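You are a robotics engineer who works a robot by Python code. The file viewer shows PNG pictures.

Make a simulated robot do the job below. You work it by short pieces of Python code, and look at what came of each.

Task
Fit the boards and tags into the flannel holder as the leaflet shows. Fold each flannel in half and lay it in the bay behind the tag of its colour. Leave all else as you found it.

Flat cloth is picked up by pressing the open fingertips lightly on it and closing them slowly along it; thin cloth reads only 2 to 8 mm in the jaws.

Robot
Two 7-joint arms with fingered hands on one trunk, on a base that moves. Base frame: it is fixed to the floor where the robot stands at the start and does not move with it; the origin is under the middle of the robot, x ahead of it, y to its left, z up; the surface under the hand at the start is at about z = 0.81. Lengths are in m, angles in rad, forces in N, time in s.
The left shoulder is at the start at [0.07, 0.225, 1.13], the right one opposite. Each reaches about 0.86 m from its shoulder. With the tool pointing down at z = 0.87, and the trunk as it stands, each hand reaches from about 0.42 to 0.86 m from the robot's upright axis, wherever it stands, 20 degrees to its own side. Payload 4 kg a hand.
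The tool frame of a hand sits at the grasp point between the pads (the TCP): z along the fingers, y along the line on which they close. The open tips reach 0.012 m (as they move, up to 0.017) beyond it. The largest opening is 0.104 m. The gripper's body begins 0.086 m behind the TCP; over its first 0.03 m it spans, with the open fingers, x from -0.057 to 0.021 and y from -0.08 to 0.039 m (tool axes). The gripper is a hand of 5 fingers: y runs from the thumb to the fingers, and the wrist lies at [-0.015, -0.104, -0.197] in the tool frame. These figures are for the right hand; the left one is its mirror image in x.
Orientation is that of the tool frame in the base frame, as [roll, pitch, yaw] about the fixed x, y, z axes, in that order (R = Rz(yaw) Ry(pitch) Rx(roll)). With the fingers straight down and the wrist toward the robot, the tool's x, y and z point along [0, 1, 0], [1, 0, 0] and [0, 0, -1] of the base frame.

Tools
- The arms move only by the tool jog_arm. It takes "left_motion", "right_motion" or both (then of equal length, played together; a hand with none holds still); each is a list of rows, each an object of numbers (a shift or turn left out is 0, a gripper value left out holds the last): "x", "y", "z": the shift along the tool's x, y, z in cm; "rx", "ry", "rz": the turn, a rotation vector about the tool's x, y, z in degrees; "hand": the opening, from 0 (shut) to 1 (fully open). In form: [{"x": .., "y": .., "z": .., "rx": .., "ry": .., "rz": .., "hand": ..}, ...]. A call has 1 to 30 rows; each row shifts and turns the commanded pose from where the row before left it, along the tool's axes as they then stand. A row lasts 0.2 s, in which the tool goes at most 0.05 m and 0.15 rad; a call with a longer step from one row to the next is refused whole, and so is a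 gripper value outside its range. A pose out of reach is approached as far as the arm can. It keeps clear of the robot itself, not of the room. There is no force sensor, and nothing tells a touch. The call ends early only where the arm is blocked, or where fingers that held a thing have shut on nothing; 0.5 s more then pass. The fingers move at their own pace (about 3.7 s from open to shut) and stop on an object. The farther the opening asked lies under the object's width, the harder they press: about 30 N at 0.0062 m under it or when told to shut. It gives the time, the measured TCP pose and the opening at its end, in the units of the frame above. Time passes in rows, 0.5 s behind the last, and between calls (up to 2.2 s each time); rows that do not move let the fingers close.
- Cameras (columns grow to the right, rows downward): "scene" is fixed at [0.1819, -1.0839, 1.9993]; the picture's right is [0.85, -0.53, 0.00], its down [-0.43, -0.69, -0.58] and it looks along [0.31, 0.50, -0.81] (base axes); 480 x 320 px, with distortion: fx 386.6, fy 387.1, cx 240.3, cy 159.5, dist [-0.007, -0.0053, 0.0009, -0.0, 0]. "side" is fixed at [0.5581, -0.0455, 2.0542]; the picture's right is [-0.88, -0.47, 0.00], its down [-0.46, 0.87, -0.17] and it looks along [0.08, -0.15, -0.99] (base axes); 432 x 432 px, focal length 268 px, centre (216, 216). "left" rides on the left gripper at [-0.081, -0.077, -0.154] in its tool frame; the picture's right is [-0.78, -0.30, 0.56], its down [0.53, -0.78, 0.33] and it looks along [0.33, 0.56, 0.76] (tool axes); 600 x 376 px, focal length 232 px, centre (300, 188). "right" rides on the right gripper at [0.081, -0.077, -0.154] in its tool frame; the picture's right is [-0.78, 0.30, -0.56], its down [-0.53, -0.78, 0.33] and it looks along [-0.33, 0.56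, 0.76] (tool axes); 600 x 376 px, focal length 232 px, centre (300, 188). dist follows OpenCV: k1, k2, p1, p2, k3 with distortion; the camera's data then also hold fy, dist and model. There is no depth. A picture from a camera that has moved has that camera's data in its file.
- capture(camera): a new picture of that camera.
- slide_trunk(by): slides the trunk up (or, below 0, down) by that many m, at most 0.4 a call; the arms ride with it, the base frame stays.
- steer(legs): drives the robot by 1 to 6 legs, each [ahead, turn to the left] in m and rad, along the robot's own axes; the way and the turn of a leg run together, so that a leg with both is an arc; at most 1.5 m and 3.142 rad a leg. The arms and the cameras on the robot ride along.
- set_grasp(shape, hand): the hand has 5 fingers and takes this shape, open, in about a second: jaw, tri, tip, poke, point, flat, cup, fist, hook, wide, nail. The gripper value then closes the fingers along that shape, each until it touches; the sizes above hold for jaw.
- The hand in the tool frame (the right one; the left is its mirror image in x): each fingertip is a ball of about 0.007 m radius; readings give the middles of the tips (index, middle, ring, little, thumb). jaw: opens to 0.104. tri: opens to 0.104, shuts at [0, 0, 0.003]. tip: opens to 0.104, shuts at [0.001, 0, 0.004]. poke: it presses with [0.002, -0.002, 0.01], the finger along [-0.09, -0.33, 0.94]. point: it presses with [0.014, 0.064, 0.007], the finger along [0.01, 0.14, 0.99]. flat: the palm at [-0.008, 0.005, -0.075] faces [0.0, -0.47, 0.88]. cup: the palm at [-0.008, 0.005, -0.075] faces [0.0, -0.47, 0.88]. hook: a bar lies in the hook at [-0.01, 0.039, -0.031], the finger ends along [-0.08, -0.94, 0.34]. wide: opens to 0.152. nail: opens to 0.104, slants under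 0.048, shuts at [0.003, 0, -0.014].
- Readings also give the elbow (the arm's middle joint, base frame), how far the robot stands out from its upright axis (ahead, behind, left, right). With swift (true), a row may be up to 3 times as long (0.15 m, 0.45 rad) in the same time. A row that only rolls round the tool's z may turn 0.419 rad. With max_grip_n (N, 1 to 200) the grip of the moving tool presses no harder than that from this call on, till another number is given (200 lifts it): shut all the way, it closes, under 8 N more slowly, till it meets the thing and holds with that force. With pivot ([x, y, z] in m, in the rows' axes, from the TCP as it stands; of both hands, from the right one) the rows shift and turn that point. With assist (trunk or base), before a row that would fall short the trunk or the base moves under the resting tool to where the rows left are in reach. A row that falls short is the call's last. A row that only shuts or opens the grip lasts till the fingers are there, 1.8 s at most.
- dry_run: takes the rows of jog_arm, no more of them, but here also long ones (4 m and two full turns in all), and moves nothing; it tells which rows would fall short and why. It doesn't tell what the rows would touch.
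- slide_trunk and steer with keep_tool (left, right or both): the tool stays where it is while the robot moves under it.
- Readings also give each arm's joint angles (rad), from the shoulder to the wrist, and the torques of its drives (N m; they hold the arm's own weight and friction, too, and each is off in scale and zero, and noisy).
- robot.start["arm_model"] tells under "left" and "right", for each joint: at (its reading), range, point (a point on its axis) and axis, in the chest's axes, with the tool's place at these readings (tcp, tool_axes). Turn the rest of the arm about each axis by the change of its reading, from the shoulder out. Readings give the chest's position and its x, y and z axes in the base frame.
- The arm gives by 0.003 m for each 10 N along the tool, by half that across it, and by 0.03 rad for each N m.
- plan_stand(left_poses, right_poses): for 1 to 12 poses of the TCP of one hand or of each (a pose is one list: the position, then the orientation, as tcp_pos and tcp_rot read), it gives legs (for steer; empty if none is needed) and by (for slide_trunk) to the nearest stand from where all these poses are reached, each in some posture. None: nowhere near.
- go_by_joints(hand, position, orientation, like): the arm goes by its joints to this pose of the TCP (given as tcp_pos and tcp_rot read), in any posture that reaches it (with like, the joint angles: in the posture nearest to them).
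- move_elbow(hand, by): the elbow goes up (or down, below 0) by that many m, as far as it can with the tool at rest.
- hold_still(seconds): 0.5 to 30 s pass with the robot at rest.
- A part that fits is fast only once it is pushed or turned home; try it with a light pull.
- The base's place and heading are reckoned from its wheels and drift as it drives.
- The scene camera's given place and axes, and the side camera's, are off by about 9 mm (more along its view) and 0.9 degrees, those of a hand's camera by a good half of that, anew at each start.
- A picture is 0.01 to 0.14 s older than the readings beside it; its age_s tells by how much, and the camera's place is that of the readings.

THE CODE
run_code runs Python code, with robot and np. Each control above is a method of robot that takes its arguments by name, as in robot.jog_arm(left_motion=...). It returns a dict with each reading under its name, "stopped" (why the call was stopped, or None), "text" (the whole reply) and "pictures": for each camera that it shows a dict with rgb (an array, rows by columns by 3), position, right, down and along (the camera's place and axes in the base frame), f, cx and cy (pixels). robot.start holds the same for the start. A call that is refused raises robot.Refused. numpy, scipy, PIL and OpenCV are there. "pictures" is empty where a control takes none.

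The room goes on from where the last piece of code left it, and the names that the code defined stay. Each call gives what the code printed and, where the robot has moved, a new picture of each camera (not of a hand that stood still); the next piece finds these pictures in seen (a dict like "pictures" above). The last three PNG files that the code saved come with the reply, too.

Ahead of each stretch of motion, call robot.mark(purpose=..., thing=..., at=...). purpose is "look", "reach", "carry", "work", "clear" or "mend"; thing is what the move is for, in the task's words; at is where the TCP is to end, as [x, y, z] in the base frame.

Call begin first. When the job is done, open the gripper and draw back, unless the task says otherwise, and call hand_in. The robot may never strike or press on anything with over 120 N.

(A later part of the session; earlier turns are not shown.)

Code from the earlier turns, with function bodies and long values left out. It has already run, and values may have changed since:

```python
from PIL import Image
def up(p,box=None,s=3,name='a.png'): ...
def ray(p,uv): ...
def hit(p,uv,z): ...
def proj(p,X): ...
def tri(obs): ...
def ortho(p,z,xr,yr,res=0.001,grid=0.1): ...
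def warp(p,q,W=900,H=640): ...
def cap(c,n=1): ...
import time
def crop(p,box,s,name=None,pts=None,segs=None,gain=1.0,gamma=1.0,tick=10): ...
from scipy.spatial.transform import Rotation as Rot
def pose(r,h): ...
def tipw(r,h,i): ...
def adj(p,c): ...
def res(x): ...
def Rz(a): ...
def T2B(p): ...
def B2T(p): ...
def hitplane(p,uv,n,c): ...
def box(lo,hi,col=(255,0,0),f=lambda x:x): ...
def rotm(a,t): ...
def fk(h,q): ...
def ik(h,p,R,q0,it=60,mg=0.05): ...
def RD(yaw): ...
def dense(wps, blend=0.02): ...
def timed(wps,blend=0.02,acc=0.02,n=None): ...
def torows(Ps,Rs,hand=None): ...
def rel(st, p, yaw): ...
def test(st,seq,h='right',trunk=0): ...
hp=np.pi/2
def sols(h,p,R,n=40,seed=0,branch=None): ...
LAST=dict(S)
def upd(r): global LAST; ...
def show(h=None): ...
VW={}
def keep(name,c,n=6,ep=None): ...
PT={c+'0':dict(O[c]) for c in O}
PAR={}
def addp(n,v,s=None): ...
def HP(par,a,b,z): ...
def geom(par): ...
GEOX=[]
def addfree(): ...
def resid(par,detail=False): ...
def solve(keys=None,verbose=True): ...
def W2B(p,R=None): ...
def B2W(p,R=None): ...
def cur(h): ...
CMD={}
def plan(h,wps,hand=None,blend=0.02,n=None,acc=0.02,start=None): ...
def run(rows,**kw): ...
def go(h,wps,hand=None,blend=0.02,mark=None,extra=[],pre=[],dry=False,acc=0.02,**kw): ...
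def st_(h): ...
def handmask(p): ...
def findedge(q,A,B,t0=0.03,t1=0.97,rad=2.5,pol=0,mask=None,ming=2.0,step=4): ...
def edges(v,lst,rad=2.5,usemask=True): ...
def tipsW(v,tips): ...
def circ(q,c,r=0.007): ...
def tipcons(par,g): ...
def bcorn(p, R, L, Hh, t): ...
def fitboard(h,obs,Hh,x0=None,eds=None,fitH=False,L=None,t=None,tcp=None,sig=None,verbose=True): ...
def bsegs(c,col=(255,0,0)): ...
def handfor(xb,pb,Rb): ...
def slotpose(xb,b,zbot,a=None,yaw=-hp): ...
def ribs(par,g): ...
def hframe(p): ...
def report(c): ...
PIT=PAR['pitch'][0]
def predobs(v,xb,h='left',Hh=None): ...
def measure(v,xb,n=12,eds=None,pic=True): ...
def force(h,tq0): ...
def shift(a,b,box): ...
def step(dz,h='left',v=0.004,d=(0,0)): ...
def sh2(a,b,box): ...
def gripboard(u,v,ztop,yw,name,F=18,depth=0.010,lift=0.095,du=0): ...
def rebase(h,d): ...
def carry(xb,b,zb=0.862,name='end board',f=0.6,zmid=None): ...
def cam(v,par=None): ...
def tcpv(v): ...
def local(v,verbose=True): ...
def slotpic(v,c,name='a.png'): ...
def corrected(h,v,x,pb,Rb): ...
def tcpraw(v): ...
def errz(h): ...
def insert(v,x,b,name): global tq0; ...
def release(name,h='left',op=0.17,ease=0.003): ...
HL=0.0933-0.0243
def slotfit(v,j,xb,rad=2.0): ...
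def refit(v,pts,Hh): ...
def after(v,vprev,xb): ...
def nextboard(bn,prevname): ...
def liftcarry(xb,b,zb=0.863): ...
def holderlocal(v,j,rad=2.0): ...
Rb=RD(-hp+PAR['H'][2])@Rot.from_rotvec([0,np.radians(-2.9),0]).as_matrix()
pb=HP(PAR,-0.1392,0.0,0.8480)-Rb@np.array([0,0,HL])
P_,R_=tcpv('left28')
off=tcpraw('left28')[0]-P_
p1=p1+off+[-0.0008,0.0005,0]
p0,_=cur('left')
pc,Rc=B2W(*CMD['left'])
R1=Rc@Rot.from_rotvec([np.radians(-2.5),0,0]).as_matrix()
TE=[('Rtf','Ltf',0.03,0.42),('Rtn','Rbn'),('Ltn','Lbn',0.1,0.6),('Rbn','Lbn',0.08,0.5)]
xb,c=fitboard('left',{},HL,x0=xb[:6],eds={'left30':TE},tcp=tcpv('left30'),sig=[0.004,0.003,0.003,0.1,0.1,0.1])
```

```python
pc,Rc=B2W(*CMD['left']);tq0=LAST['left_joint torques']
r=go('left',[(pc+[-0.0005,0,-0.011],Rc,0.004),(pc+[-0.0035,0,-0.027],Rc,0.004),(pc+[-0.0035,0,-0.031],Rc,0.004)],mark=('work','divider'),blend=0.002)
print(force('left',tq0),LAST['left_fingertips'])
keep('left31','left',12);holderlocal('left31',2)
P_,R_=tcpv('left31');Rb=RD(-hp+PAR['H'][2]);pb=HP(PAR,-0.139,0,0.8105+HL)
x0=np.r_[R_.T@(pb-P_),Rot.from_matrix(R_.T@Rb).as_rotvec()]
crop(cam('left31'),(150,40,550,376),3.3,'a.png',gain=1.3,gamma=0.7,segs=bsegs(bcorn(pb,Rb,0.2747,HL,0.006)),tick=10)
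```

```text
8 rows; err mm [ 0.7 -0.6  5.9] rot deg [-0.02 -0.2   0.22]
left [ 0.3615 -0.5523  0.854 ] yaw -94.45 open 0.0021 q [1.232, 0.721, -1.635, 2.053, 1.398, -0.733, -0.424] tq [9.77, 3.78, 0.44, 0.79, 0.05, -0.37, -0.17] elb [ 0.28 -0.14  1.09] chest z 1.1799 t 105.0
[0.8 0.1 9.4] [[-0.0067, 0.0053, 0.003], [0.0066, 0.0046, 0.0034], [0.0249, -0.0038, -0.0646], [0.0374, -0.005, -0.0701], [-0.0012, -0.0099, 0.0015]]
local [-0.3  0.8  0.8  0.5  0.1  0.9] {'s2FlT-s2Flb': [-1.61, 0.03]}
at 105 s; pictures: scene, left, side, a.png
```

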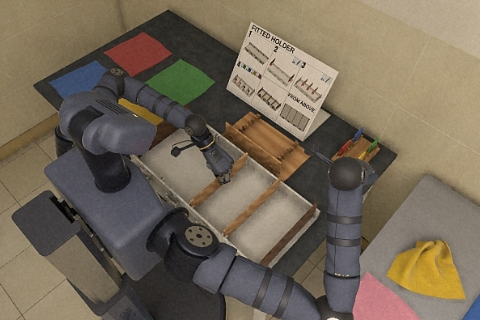

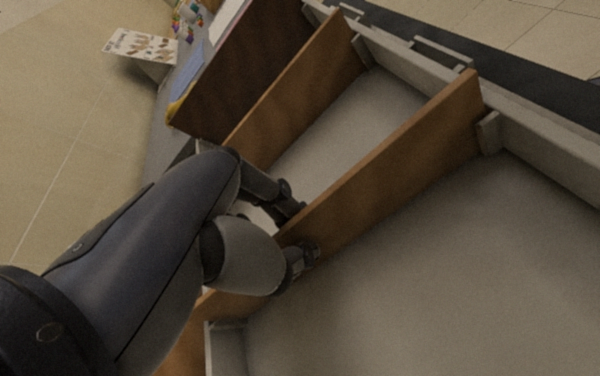

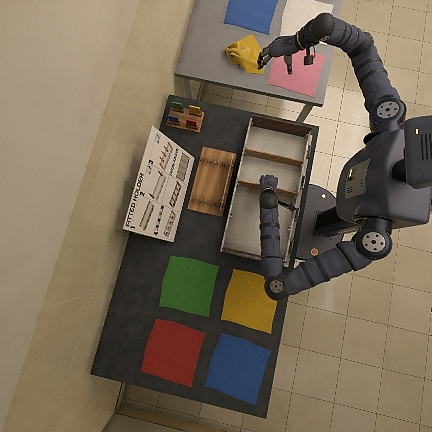

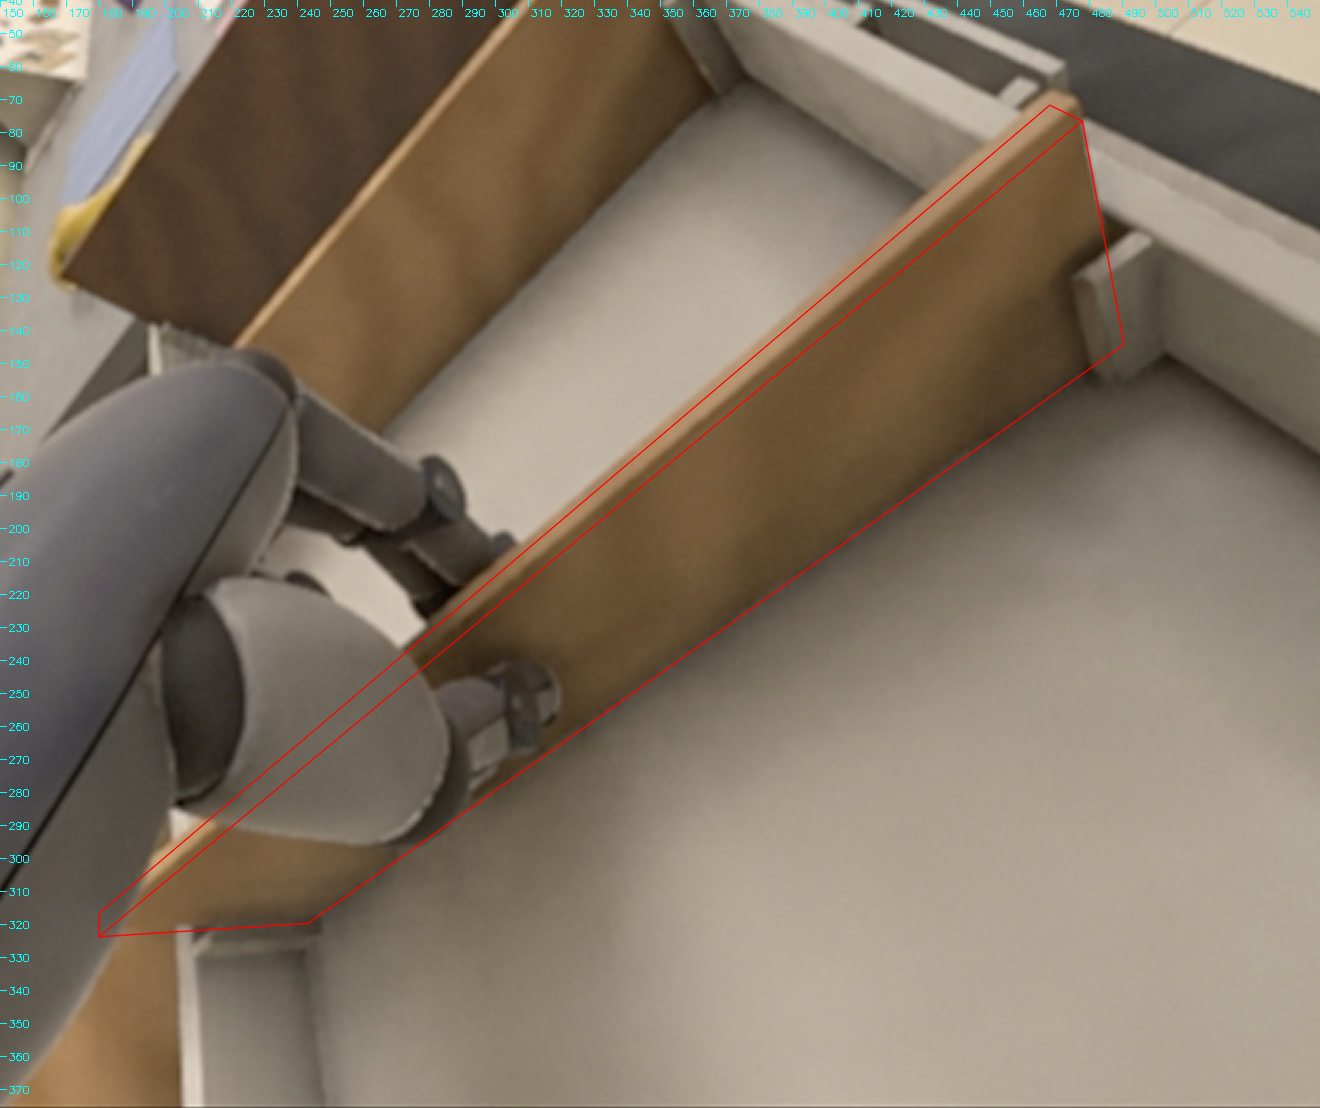

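```python
def nextboard(bn,prevname):
    B=PAR['B'+bn];yw=0.0105;u,v=B[0]-0.001,B[1]-0.0005;zt=PAR['bzl'][0]
    pre=release(prevname,op=0.18,ease=0.004); run({'left':pre[:2]})
    pc,Rc=B2W(*CMD['left'])
    r=go('left',[(np.r_[pc[:2],0.915],Rc,0.02),((u,v,0.925),yw,0.045),((u,v,zt+0.02),yw,0.02),((u,v,zt-0.011),yw,0.01)],mark=('reach','divider'),blend=0.02)
    if r is None: return False
    if abs(errz('left'))>1.8: print('blocked?');return False
    keep('pre_'+bn,'left',4)
    run({'left':[{'hand':0.0},{}]},max_grip_n=20)
    print(LAST['left_fingertips'])
    return True
xb=np.r_[0.0,0,-0.010,0.045,0.012,-0.015,HL]
if nextboard('l1','divider'):
    r=liftcarry(xb,PIT,0.860)
    print(LAST['left_fingertips'])
    keep('left32','left',12);holderlocal('left32',1)
    cs2=bcorn(HP(PAR,-0.1397,0,0.8105+HL),RD(-hp+PAR['H'][2]),0.2747,HL,0.006)
    crop(cam('left32'),(150,40,550,376),3.3,'a.png',gain=1.3,gamma=0.7,segs=bsegs(predobs('',xb))+bsegs(cs2,(0,255,0)),tick=10)
```

```text
21 rows; err mm [ 0.5 -0.2  1.1] rot deg [ 0.   -0.32  0.03]
left [ 0.5473 -0.5289  0.8689] yaw 0.63 open 0.0177 q [1.236, 0.421, -1.497, 1.71, 0.627, -1.375, 1.347] tq [15.74, 2.74, 4.09, 1.46, -0.69, 0.05, -0.18] elb [ 0.33 -0.22  1.08] chest z 1.1792 t 110.5
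[[-0.0083, 0.0078, 0.0037], [0.008, 0.0086, 0.0044], [0.0252, -0.0069, -0.0619], [0.0365, -0.0071, -0.0697], [0.0009, -0.0067, 0.0031]]
20 rows; err mm [ 0.1 -0.1  0.4] rot deg [-0.09 -0.09  0.23]
left [ 0.3573 -0.3937  0.9194] yaw -90.04 open 0.0 q [1.169, 1.176, -1.337, 2.121, 1.857, -1.012, -0.808] tq [10.75, 6.11, 3.61, 1.14, 0.52, 0.39, -0.08] elb [ 0.17 -0.05  1.13] chest z 1.1799 t 116.6
[[-0.0083, 0.0078, 0.0037], [0.008, 0.0086, 0.0044], [0.0251, -0.0054, -0.065], [0.0366, -0.0058, -0.0704], [0.0009, -0.0067, 0.0031]]
local [ 0.1  0.4  0.1  0.4 -0.1 -0.7] {'s1FlT-s1Flb': [0.31, 0.67]}
at 117 s; pictures: scene, left, side, a.png
```

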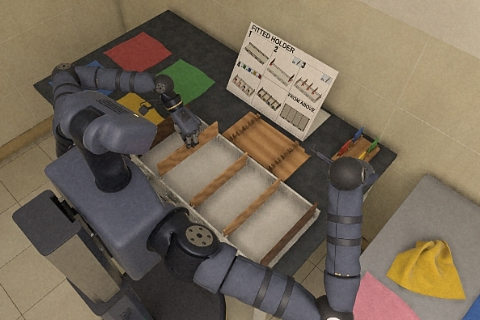

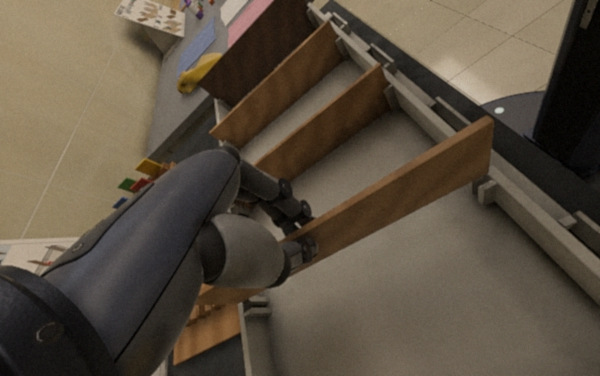

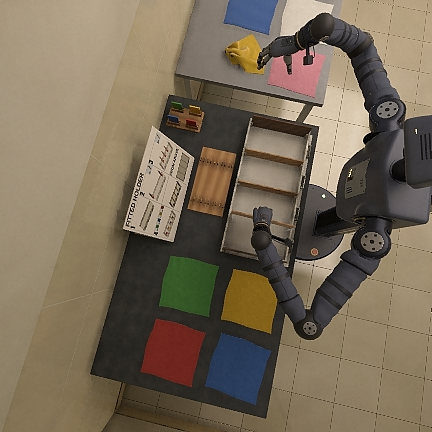

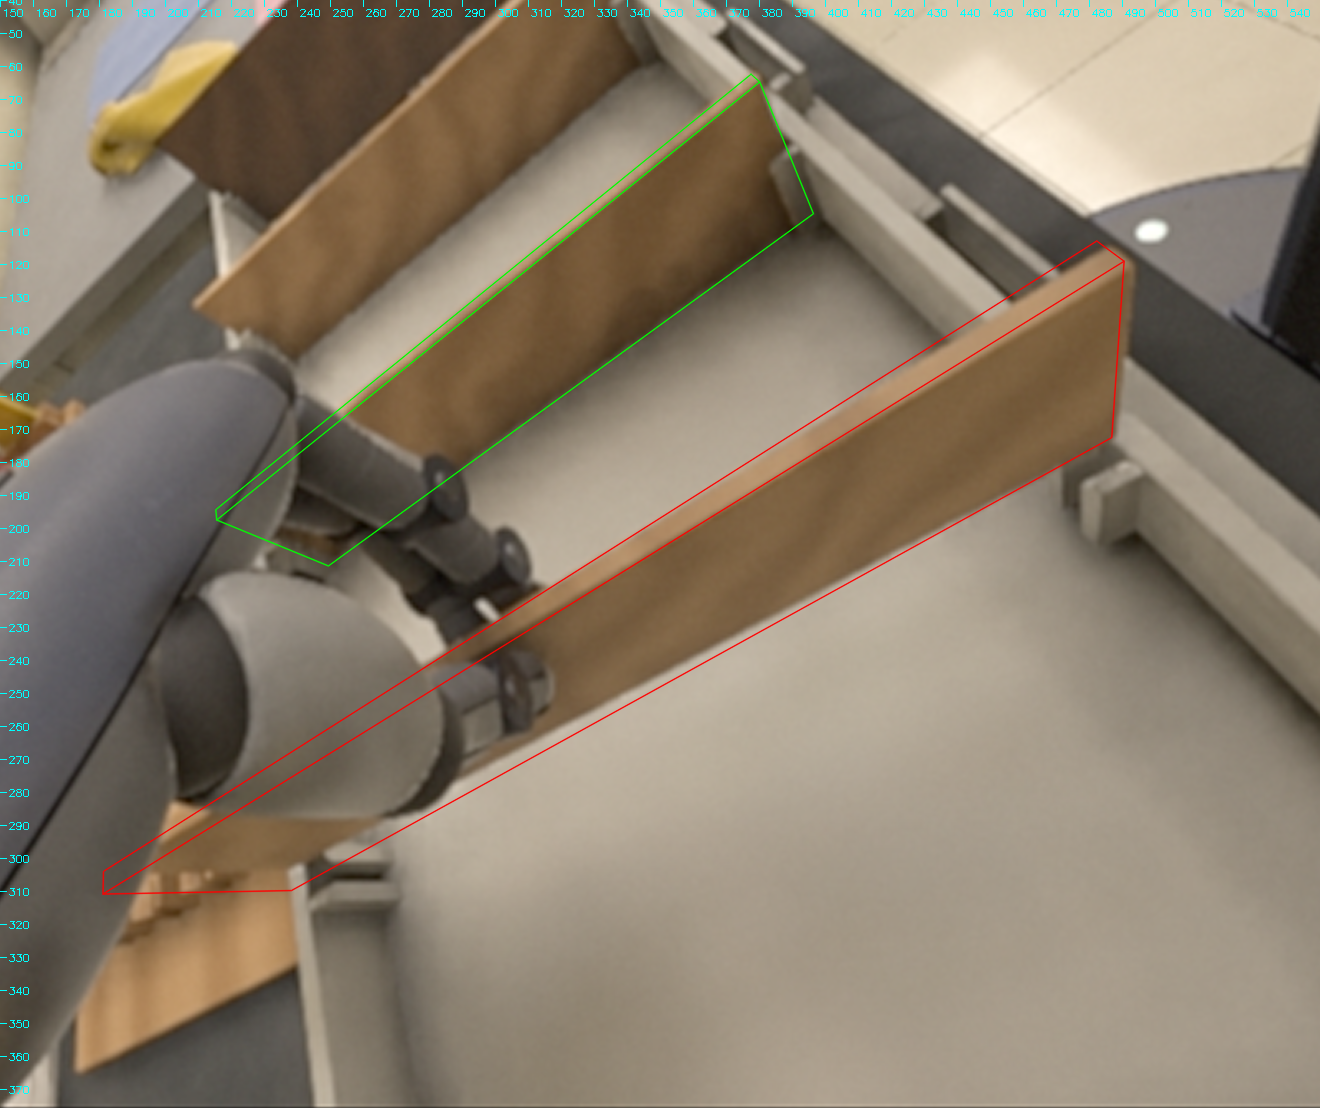

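```python
xb,c=refit('left32',dict(Rtn=(494.5,120.5),Rtf=(487,114.5),Rbn=(488.5,171),Lbn=(236,303)),HL)
f=lambda zb:corrected('left','left32',xb,HP(PAR,-PAR['hD'][0]/2,PIT,zb+xb[6]),RD(-hp+PAR['H'][2]))
(p1,R1),(p2,_),(p3,_)=f(0.855),f(0.843),f(0.8112-0.005)
tq0=LAST['left_joint torques']
go('left',[(p1,R1,0.006),(p2,R1,0.006)],mark=('work','divider'),blend=0.002)
print(force('left',tq0))
xb2,c=after('left33','left32',xb)
```

```text
pos mm [-0.3  1.3 -9.6] rot deg [0.73 0.3  0.61] H 0.069 sd [0.8 0.4 1. ] [0.28 0.4  0.19] res [-0.   0.8 -0.9 -0.  -0.7  1.4  3.1  0.3  0.1 -1.1  0.9 -0.1 -0.4  0.4 -0.4  0.5]
Rb [-0.2775  0.1555  0.8608]; Lb [-0.0029  0.1494  0.8596]; Rt [-0.2771  0.1578  0.9298]; Lt [-0.0025  0.1517  0.9286]; 
D [0.2794] pitch [0.1558] zw [0.851] zf [0.8112]
5 rows; err mm [ 0.4 -0.   0.7] rot deg [-0.06  0.22 -0.03]
left [ 0.3578 -0.3923  0.9026] yaw -89.03 open 0.0 q [1.185, 1.166, -1.4, 2.119, 1.798, -0.984, -0.773] tq [10.09, 5.69, 3.62, 0.94, 0.53, 0.46, -0.15] elb [ 0.17 -0.05  1.13] chest z 1.1801 t 118.0
[-0.4  1.1  1.5]
pos mm [  0.5   1.  -10. ] rot deg [ 0.27 -0.37  0.5 ] H 0.069 sd [1.  0.5 1. ] [0.31 0.61 0.25] res [ 0.5 -0.4 -0.3  0.5  0.  -0.2 -0.5  0.2]
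Rb [-0.277   0.156   0.8461]; Lb [-0.0023  0.1553  0.8414]; Rt [-0.2758  0.1566  0.9151]; Lt [-0.0011  0.1558  0.9104]; 
D [0.2794] pitch [0.1558] zw [0.851] zf [0.8112]
at 118 s; pictures: scene, left, side, a.png
```

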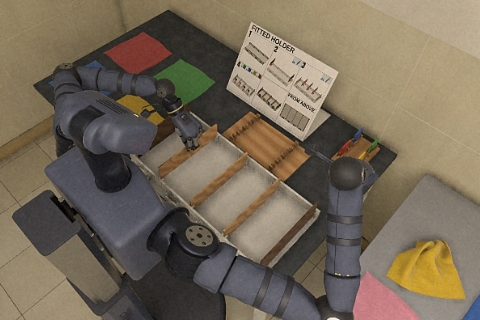

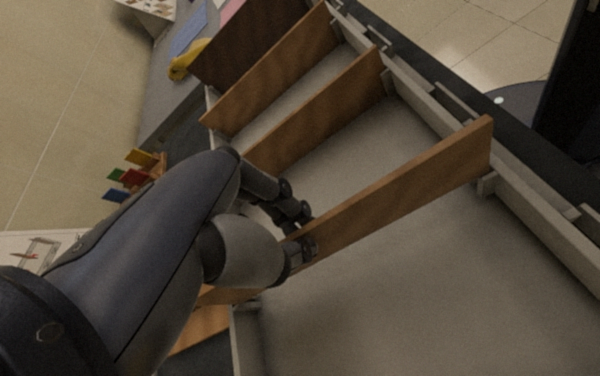

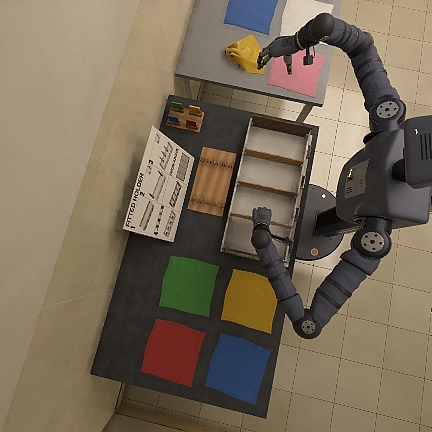

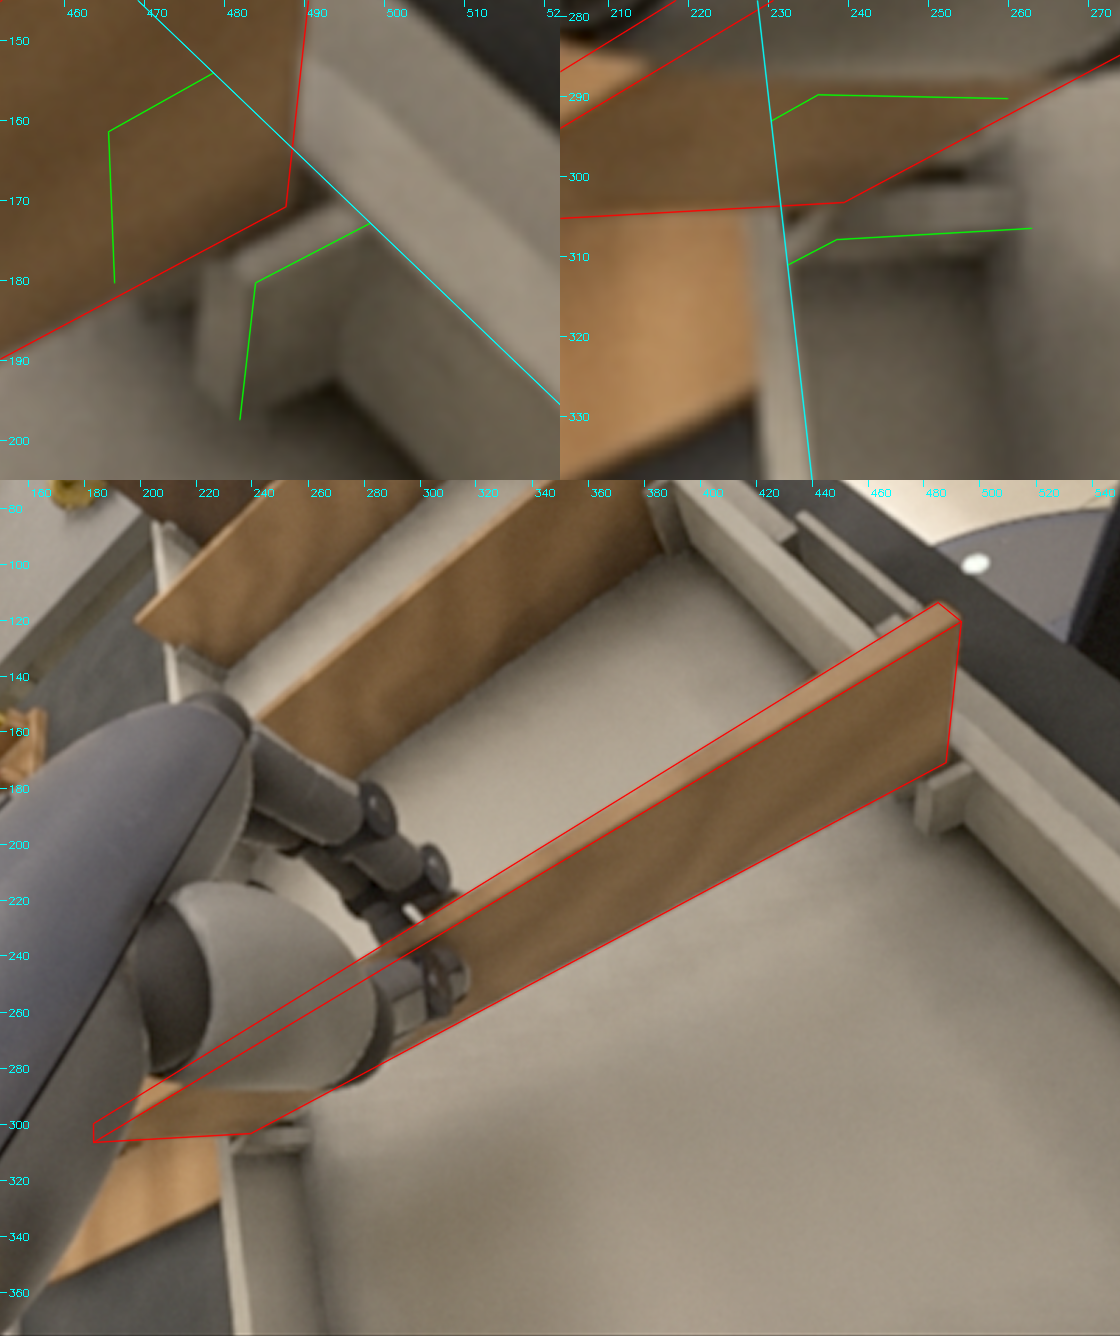

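```python
go('left',[(p3+[0,0,0.01],R1,0.01),(p3-[0,0,0.001],R1,0.004)],mark=('work','divider'),blend=0)
print(force('left',tq0))
xb2,c=after('left34','left32',xb2)
```

```text
6 rows; err mm [-0.1 -0.9  5.3] rot deg [-0.23 -0.13  0.03]
left [ 0.3573 -0.3931  0.8694] yaw -88.98 open 0.0 q [1.115, 1.147, -1.428, 2.084, 1.747, -0.922, -0.815] tq [7.81, 5.45, 0.82, 0.81, -0.19, -0.09, -0.23] elb [ 0.17 -0.05  1.12] chest z 1.1803 t 119.5
[0.1 1.7 9.4]
pos mm [  2.1   0.4 -10.6] rot deg [ 0.32 -1.02  1.05] H 0.069 sd [1.1 0.5 1. ] [0.35 0.81 0.29] res [-0.8  0.8  1.  -1.3 -0.1  0.3  0.5 -0.1]
Rb [-0.2764  0.1569  0.8142]; Lb [-0.0018  0.1537  0.808 ]; Rt [-0.2748  0.1575  0.8832]; Lt [-0.0002  0.1544  0.877 ]; 
D [0.2794] pitch [0.1558] zw [0.851] zf [0.8112]
at 120 s; pictures: scene, left, side, a.png
```

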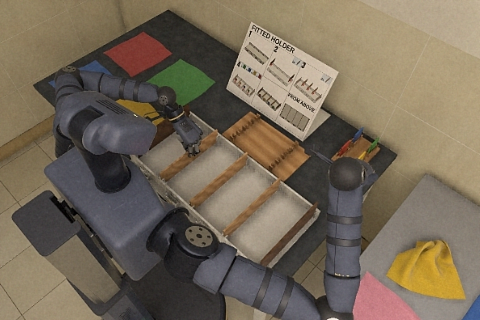

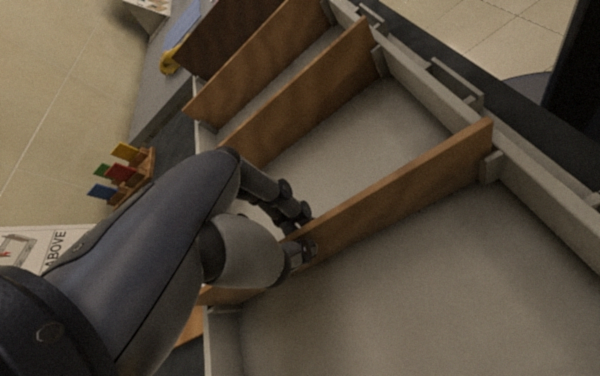

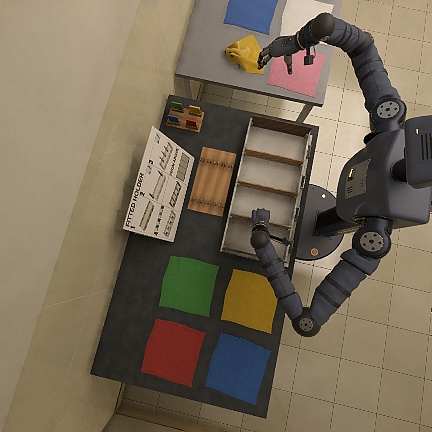

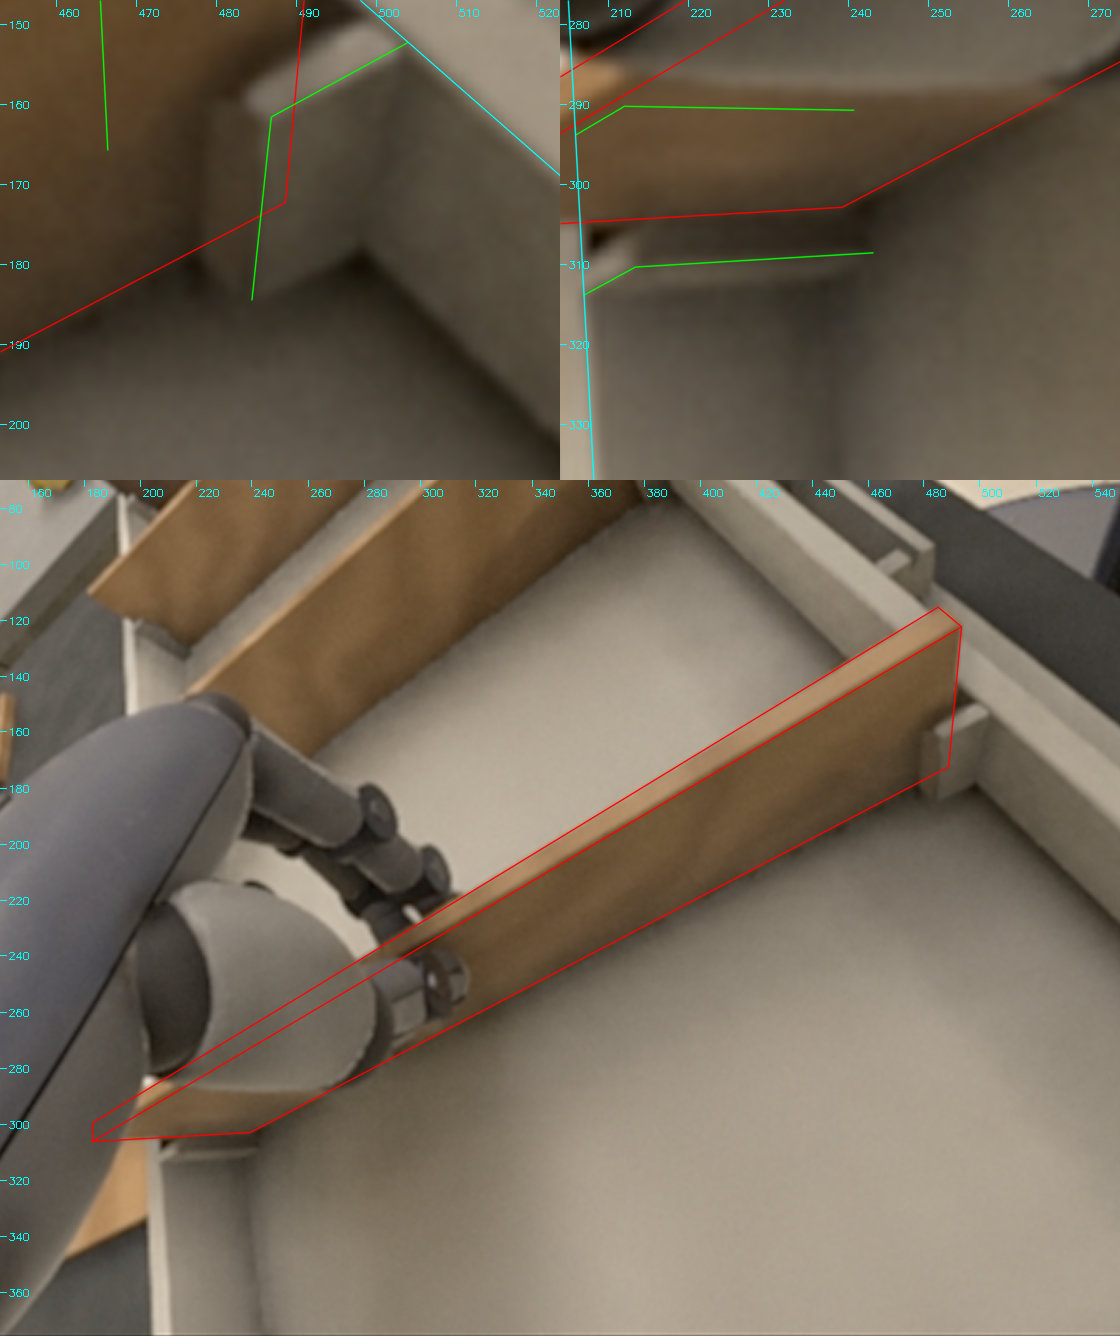

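```python
keep('scene34','scene',10);keep('right34','right',10)
ims=[crop(VW['left34'],(410,40,520,130),6,gain=1.3,gamma=0.8),crop(VW['left24'],(410,50,520,140),6,gain=1.3,gamma=0.8)]
ims2=[crop(VW['left21'],(490,170,600,260),6,gain=1.3,gamma=0.8),crop(VW['left22'],(490,150,600,240),6,gain=1.3,gamma=0.8)]
Image.fromarray(np.vstack([np.hstack(ims),np.hstack(ims2)])).save('a.png')
ims=[crop(VW['left20'],(430,0,600,135),4,gamma=0.6),crop(VW['left5'],(420,0,590,135),4,gamma=0.6)]
ims2=[crop(VW['right34'],(190,55,292,157),6.67,gamma=0.7)[:680,:680],crop(VW['left34'],(75,125,177,227),6.67,gamma=0.6)[:680,:680]]
Image.fromarray(np.vstack([np.hstack(ims),np.hstack(ims2)])).save('b.png')
crop(VW['scene0'],(155,180,265,290),11,'c.png',gamma=1.3)
```

```text
at 120 s; pictures: a.png, b.png, c.png
```

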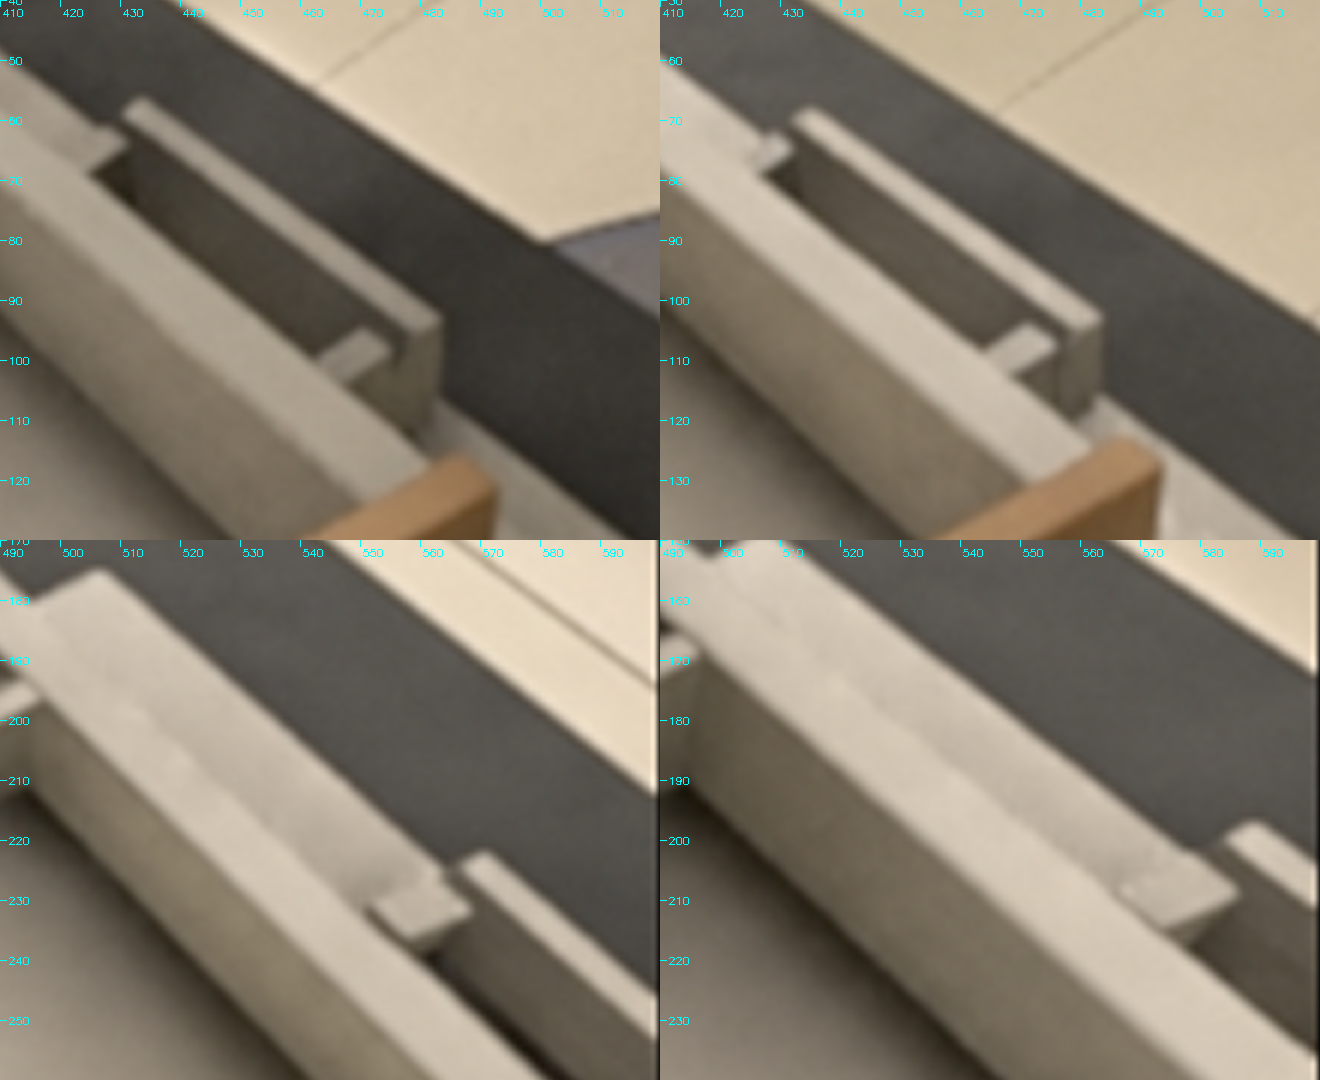

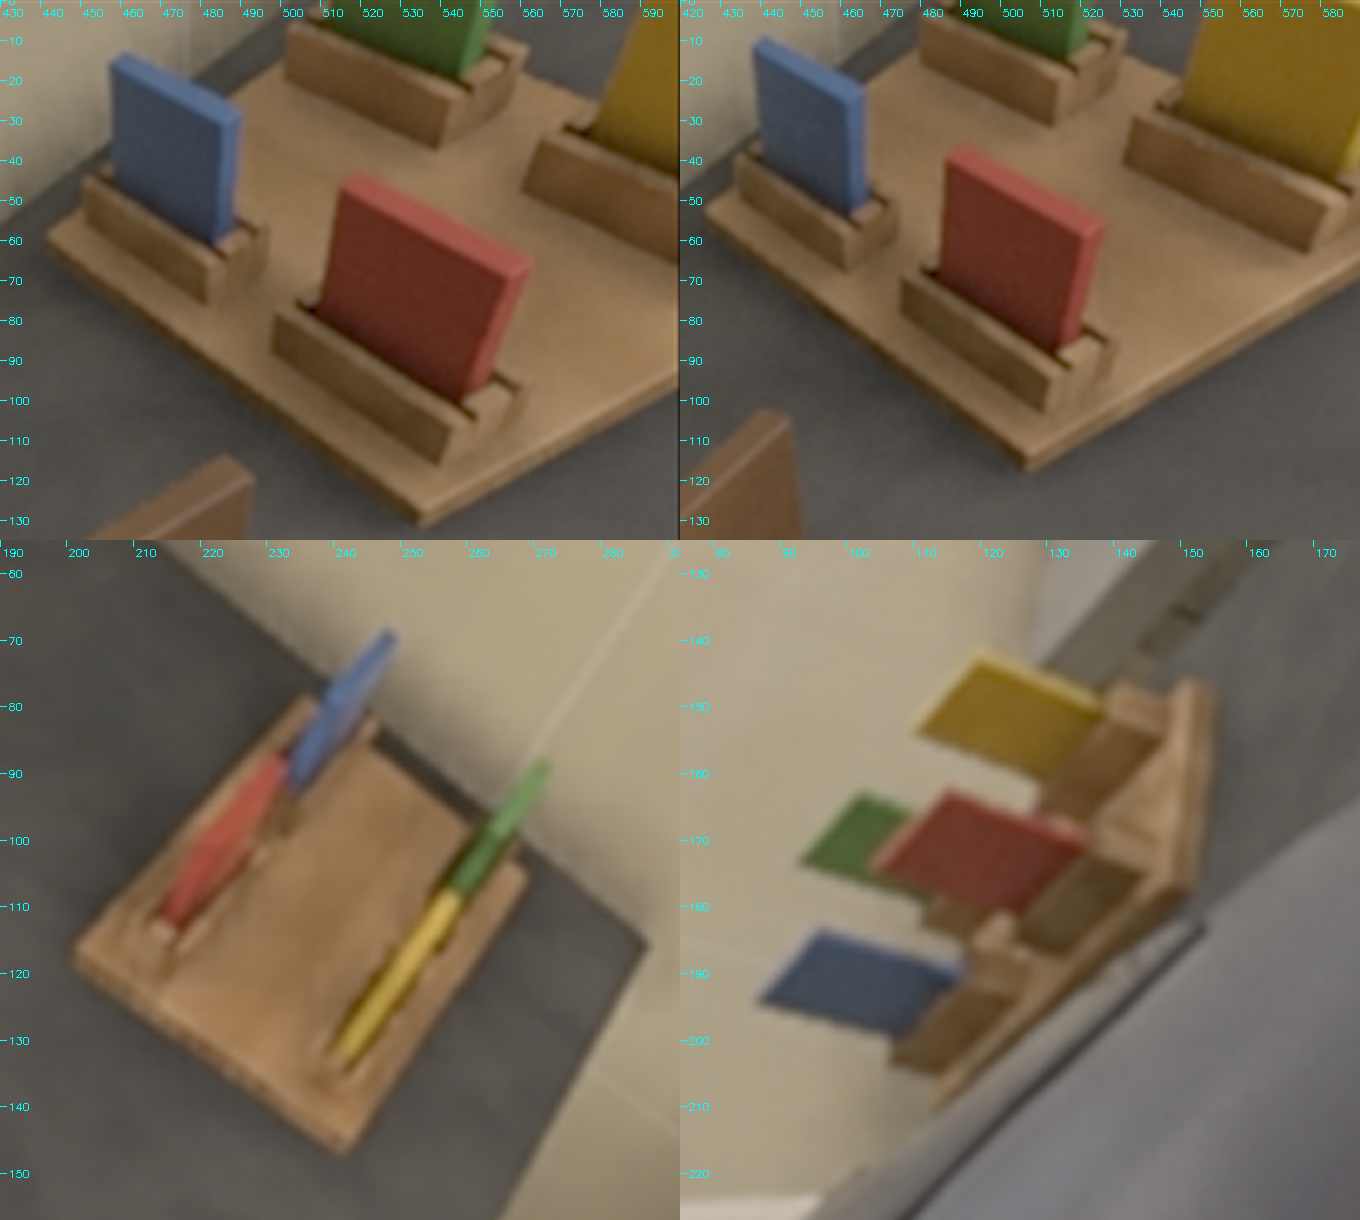

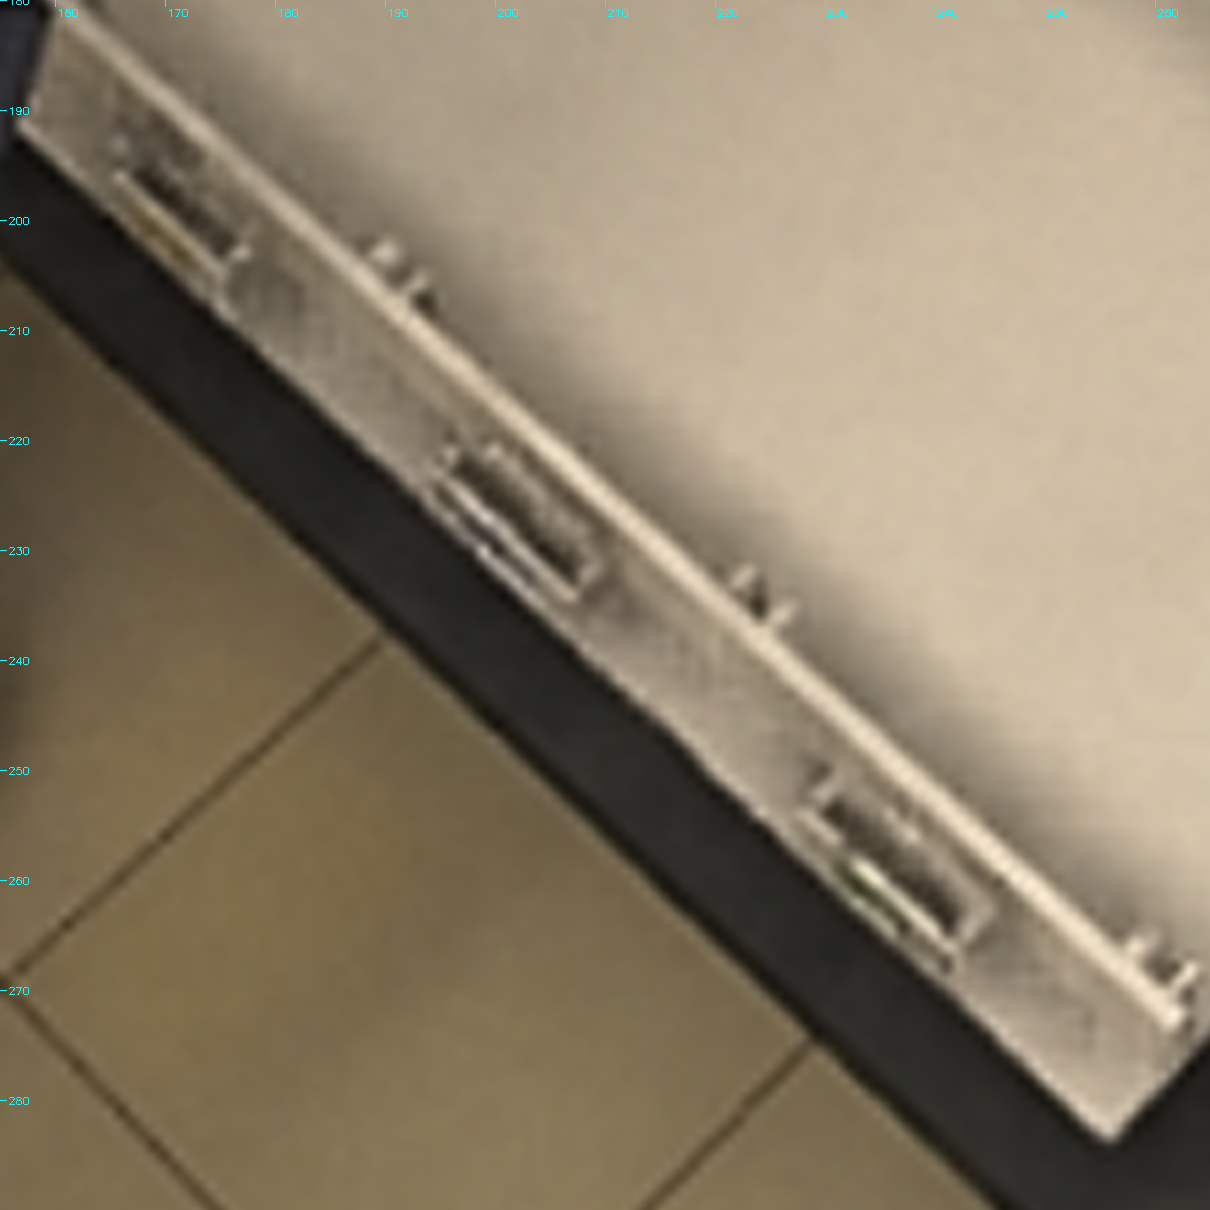

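```python
addp('pa',-0.2995,0.004);addp('po',0.010,0.003);addp('pt',0.0035,0.001);addp('pl',0.034,0.005);addp('pz',0.832,0.01);addp('pi',0.028,0.005);addp('pw',0.005,0.002);addp('pe',0.006,0.002);addp('pz2',0.832,0.01)
addp('tW',0.055,0.01);addp('tT',0.008,0.003);addp('tz',0.879,0.01);addp('tyaw',0.01,0.01)
for n,uv in dict(red=(0.776,-0.781),yellow=(0.776,-0.851),blue=(0.865,-0.781),green=(0.865,-0.851)).items(): addp('T'+n,uv,0.02)
def pk(par,g):
    G=lambda k:par[k][0]
    for k in range(4):
        b=(1.5-k)*G('pitch')
        for sn,s in(('L',1),('R',-1)):
            n='k%d%s'%(k,sn)
            g[n+'o']=HP(par,G('pa')-G('po'),b+s*G('pl'),G('pz'));g[n+'i']=HP(par,G('pa')-G('po')+G('pt'),b+s*G('pl'),G('pz'));g[n+'c']=(g[n+'o']+g[n+'i'])/2
            g[n+'ob']=HP(par,G('pa')-G('po'),b+s*G('pl'),G('hzf'))
            g[n+'O']=HP(par,G('pa')+G('po'),b+s*G('pl'),G('pz'));g[n+'I']=HP(par,G('pa')+G('po')-G('pt'),b+s*G('pl'),G('pz'))
            for fn,f in(('f',-1),('b',1)):
                g[n+fn+'i']=HP(par,G('pa')+f*G('pw'),b+s*G('pi'),G('pz2'));g[n+fn+'o']=HP(par,G('pa')+f*G('pw'),b+s*(G('pi')+G('pe')),G('pz2'))
    R=Rz(G('tyaw'))
    for n in('red','yellow','blue','green'):
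        c=np.r_[par['T'+n],G('tz')]
        for fn,f in(('F',1),('N',-1)):
            for sn,s in(('L',1),('R',-1),('C',0)): g[n+fn+sn]=c+R@[f*G('tW')/2,s*G('tT')/2,0]
GEOX.append(pk)
PT['left34']=dict(k1Ro=(433.5,55.8),k1Lo=(483.7,93),k1Li=(479.5,95.8),k1Ri=(430.3,59),k1Rfi=(431.5,64),k1Rfo=(427.5,60.5),k1Lfi=(471,94.3),k1Lfo=(475.5,98),
 yellowFL=(110.5,154.1),yellowNL=(119.2,143),redFL=(105,174.2),redNL=(115.2,164),blueFL=(86.5,194.3),blueNL=(96.3,184.5),greenFL=(93,173.4),greenNL=(102.3,163.5))
PT['left24']=dict(k3Ro=(435,67.7),k3Lo=(483.8,102.5),k3Li=(480,105.5),k3Ri=(431.5,70.3),k3Rfi=(432,74.7),k3Rfo=(429,71.5),k3Lfi=(471.5,103.3),k3Lfo=(476,107.2))
PT['left21'].update(k3Ro=(570.8,221.5),k3Ri=(566.5,224.7),k3Rfi=(568.8,231.3),k3Rbi=(559,236.7),k3Rbo=(551.5,230.5))
PT['left22']=dict(k3Ro=(589,196.3),k3Ri=(583.7,199.8),k3Rfi=(586.7,208.3),k3Rbi=(575,215),k3Rbo=(566,208.3))
PT['scene0'].update(k3Lc=(227.5,254),k3Rc=(241.5,267),k2Lc=(194.5,224),k2Rc=(207,234.3),k1Lc=(165.5,196),k1Rc=(175.5,205))
PT['left20']=dict(redFL=(515,45.8),redFR=(519.5,43.5),redNL=(557.5,67),redNR=(562.8,64.3),blueFL=(457.5,15.5),blueFR=(461.5,13),blueNL=(485.5,28.5),blueNR=(490.3,26),kNL=(535,127.5))
PT['left5']=dict(redFL=(486.8,38.3),redFR=(491,36),redNL=(521.5,57.5),redNR=(526,54.5),blueFL=(438,11),blueFR=(441.5,9),blueNL=(462,23.5),blueNR=(466.7,21))
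for v in PT:
    for a,b in(('tb','blueFC'),('tg','greenFC'),('tr','redFC'),('ty','yellowFC')):
        if a in PT[v]: PT[v][b]=PT[v].pop(a)
for a in('tb','tg','tr','ty'): PAR.pop('p_'+a,None)
PT['right1'].update(redFC=(232,88),yellowFC=(257.9,107.9))
for v in('left34','left24','left22'):
    edges(v,[('hWiL','hWiR',*{'left34':(0.3,0.46),'left24':(0.78,0.94),'left22':(0.8,0.95)}[v])],rad=2,usemask=False)
t0=time.time();solve();print(time.time()-t0)
```

```text
rms 0.7619577886064507
c_scene [ 0.0017 -0.0003 -0.0042 -0.0124 -0.0059 -0.0184] +- [2.8 3.5 1.6 2.3 2.  1.2]
c_side [ 0.0031  0.0092 -0.     -0.0111  0.005  -0.0189] +- [3.4 3.  1.5 2.4 2.8 1.3]
c_left [-0.0011 -0.0034  0.0088 -0.0002 -0.0023  0.0035] +- [0.4 0.3 0.5 0.6 0.5 0.7]
c_right [-0.0001 -0.0033 -0.0017  0.0037 -0.0011  0.0006] +- [0.5 0.5 0.6 1.2 1.1 0.8]
e0 [-0.014  -0.0014  0.0104] +- [0.5 0.7 1. ]
zt [0.8019] +- [1.3]
H [ 0.4989 -0.5479  0.0112] +- [0.2 0.2 0.7]
hL [0.6551] +- [0.4]
htw [0.0083] +- [0.1]
hzw [0.8503] +- [0.7]
hzf [0.8106] +- [0.7]
hD [0.2799] +- [0.4]
hlip [0.3099] +- [0.4]
Bl1 [ 0.5479 -0.5285  0.0122] +- [0.2 0.5 1.7]
Bl2 [ 0.5828 -0.5281  0.0117] +- [0.2 0.3 1. ]
Bl3 [ 0.6178 -0.5277  0.0103] +- [0.3 0.3 1.5]
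Bd1 [ 0.6529 -0.5274  0.0087] +- [0.5 0.3 2.6]
Bd2 [ 0.6874 -0.5271  0.0149] +- [0.4 0.4 2. ]
bL [0.275] +- [0.4]
bzl [0.8784] +- [0.7]
bzd [0.9026] +- [0.8]
bt [0.006] +- [0.1]
pitch [0.156] +- [0.1]
ro [0.0083] +- [0.2]
rp [0.0103] +- [0.1]
rw [0.0026] +- [0.6]
v_left21 [-0.0001  0.0008 -0.      0.      0.0011  0.0012] +- [0.5 0.5 0.3 1.9 1.7 1.5]
v_left22 [-0.0002  0.0005  0.0001  0.0002  0.0001 -0.0002] +- [0.5 0.5 0.9 2.  1.9 1.8]
v_left23 [-0.      0.     -0.0001 -0.0003 -0.0002 -0.    ] +- [0.4 0.4 0.4 1.9 1.9 1.2]
v_left24 [-0.0003 -0.0001  0.     -0.0001  0.0001 -0.0004] +- [0.4 0.7 0.8 1.9 1.9 1.7]
v_left25 [-0.0002 -0.     -0.0001  0.0001 -0.0002 -0.0011] +- [0.3 0.3 0.4 1.9 1.8 1.1]
v_left26 [0. 0. 0. 0. 0. 0.] +- [1. 1. 1. 2. 2. 2.]
v_left27 [-0.      0.0001  0.0001  0.0003 -0.0003 -0.0003] +- [0.3 0.3 0.3 1.9 1.8 1.1]
v_left28 [-0.0003  0.0002  0.0004  0.0006 -0.      0.0002] +- [0.3 0.3 0.3 1.9 1.9 1.1]
v_left29 [-0.0001  0.0002  0.0002  0.0003  0.     -0.0008] +- [0.3 0.3 0.3 1.9 1.8 1.1]
v_left30 [ 0.0001  0.0001  0.0001  0.0003  0.     -0.0007] +- [0.3 0.3 0.3 1.9 1.8 1.2]
v_left31 [-0.0001  0.0002  0.0005  0.0003 -0.0001  0.0009] +- [0.2 0.3 0.3 2.  1.8 1.2]
v_left32 [ 0.0001  0.     -0.0001  0.0002 -0.     -0.0004] +- [0.3 0.3 0.4 1.9 1.8 1.1]
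v_left33 [0. 0. 0. 0. 0. 0.] +- [1. 1. 1. 2. 2. 2.]
v_left34 [-0.0001  0.0001  0.0006 -0.0009 -0.0009  0.0013] +- [0.3 0.6 0.7 1.8 1.5 1.1]
pa [-0.2985] +- [0.5]
po [0.0096] +- [0.2]
pt [0.0032] +- [0.2]
pl [0.0314] +- [0.2]
pz [0.8308] +- [1.1]
pi [0.0259] +- [0.2]
pw [0.0036] +- [0.1]
pe [0.0054] +- [0.3]
pz2 [0.8309] +- [1.1]
tW [0.0471] +- [0.4]
tT [0.0044] +- [0.3]
tz [0.8773] +- [0.9]
tyaw [0.0222] +- [5.2]
Tred [ 0.7796 -0.7806] +- [0.6 0.6]
Tyellow [ 0.7809 -0.8502] +- [1.2 1. ]
Tblue [ 0.8693 -0.7801] +- [0.9 0.6]
Tgreen [ 0.8687 -0.8491] +- [1.4 1.1]
4.866203784942627
at 120 s; pictures: none, as the robot has not moved
```

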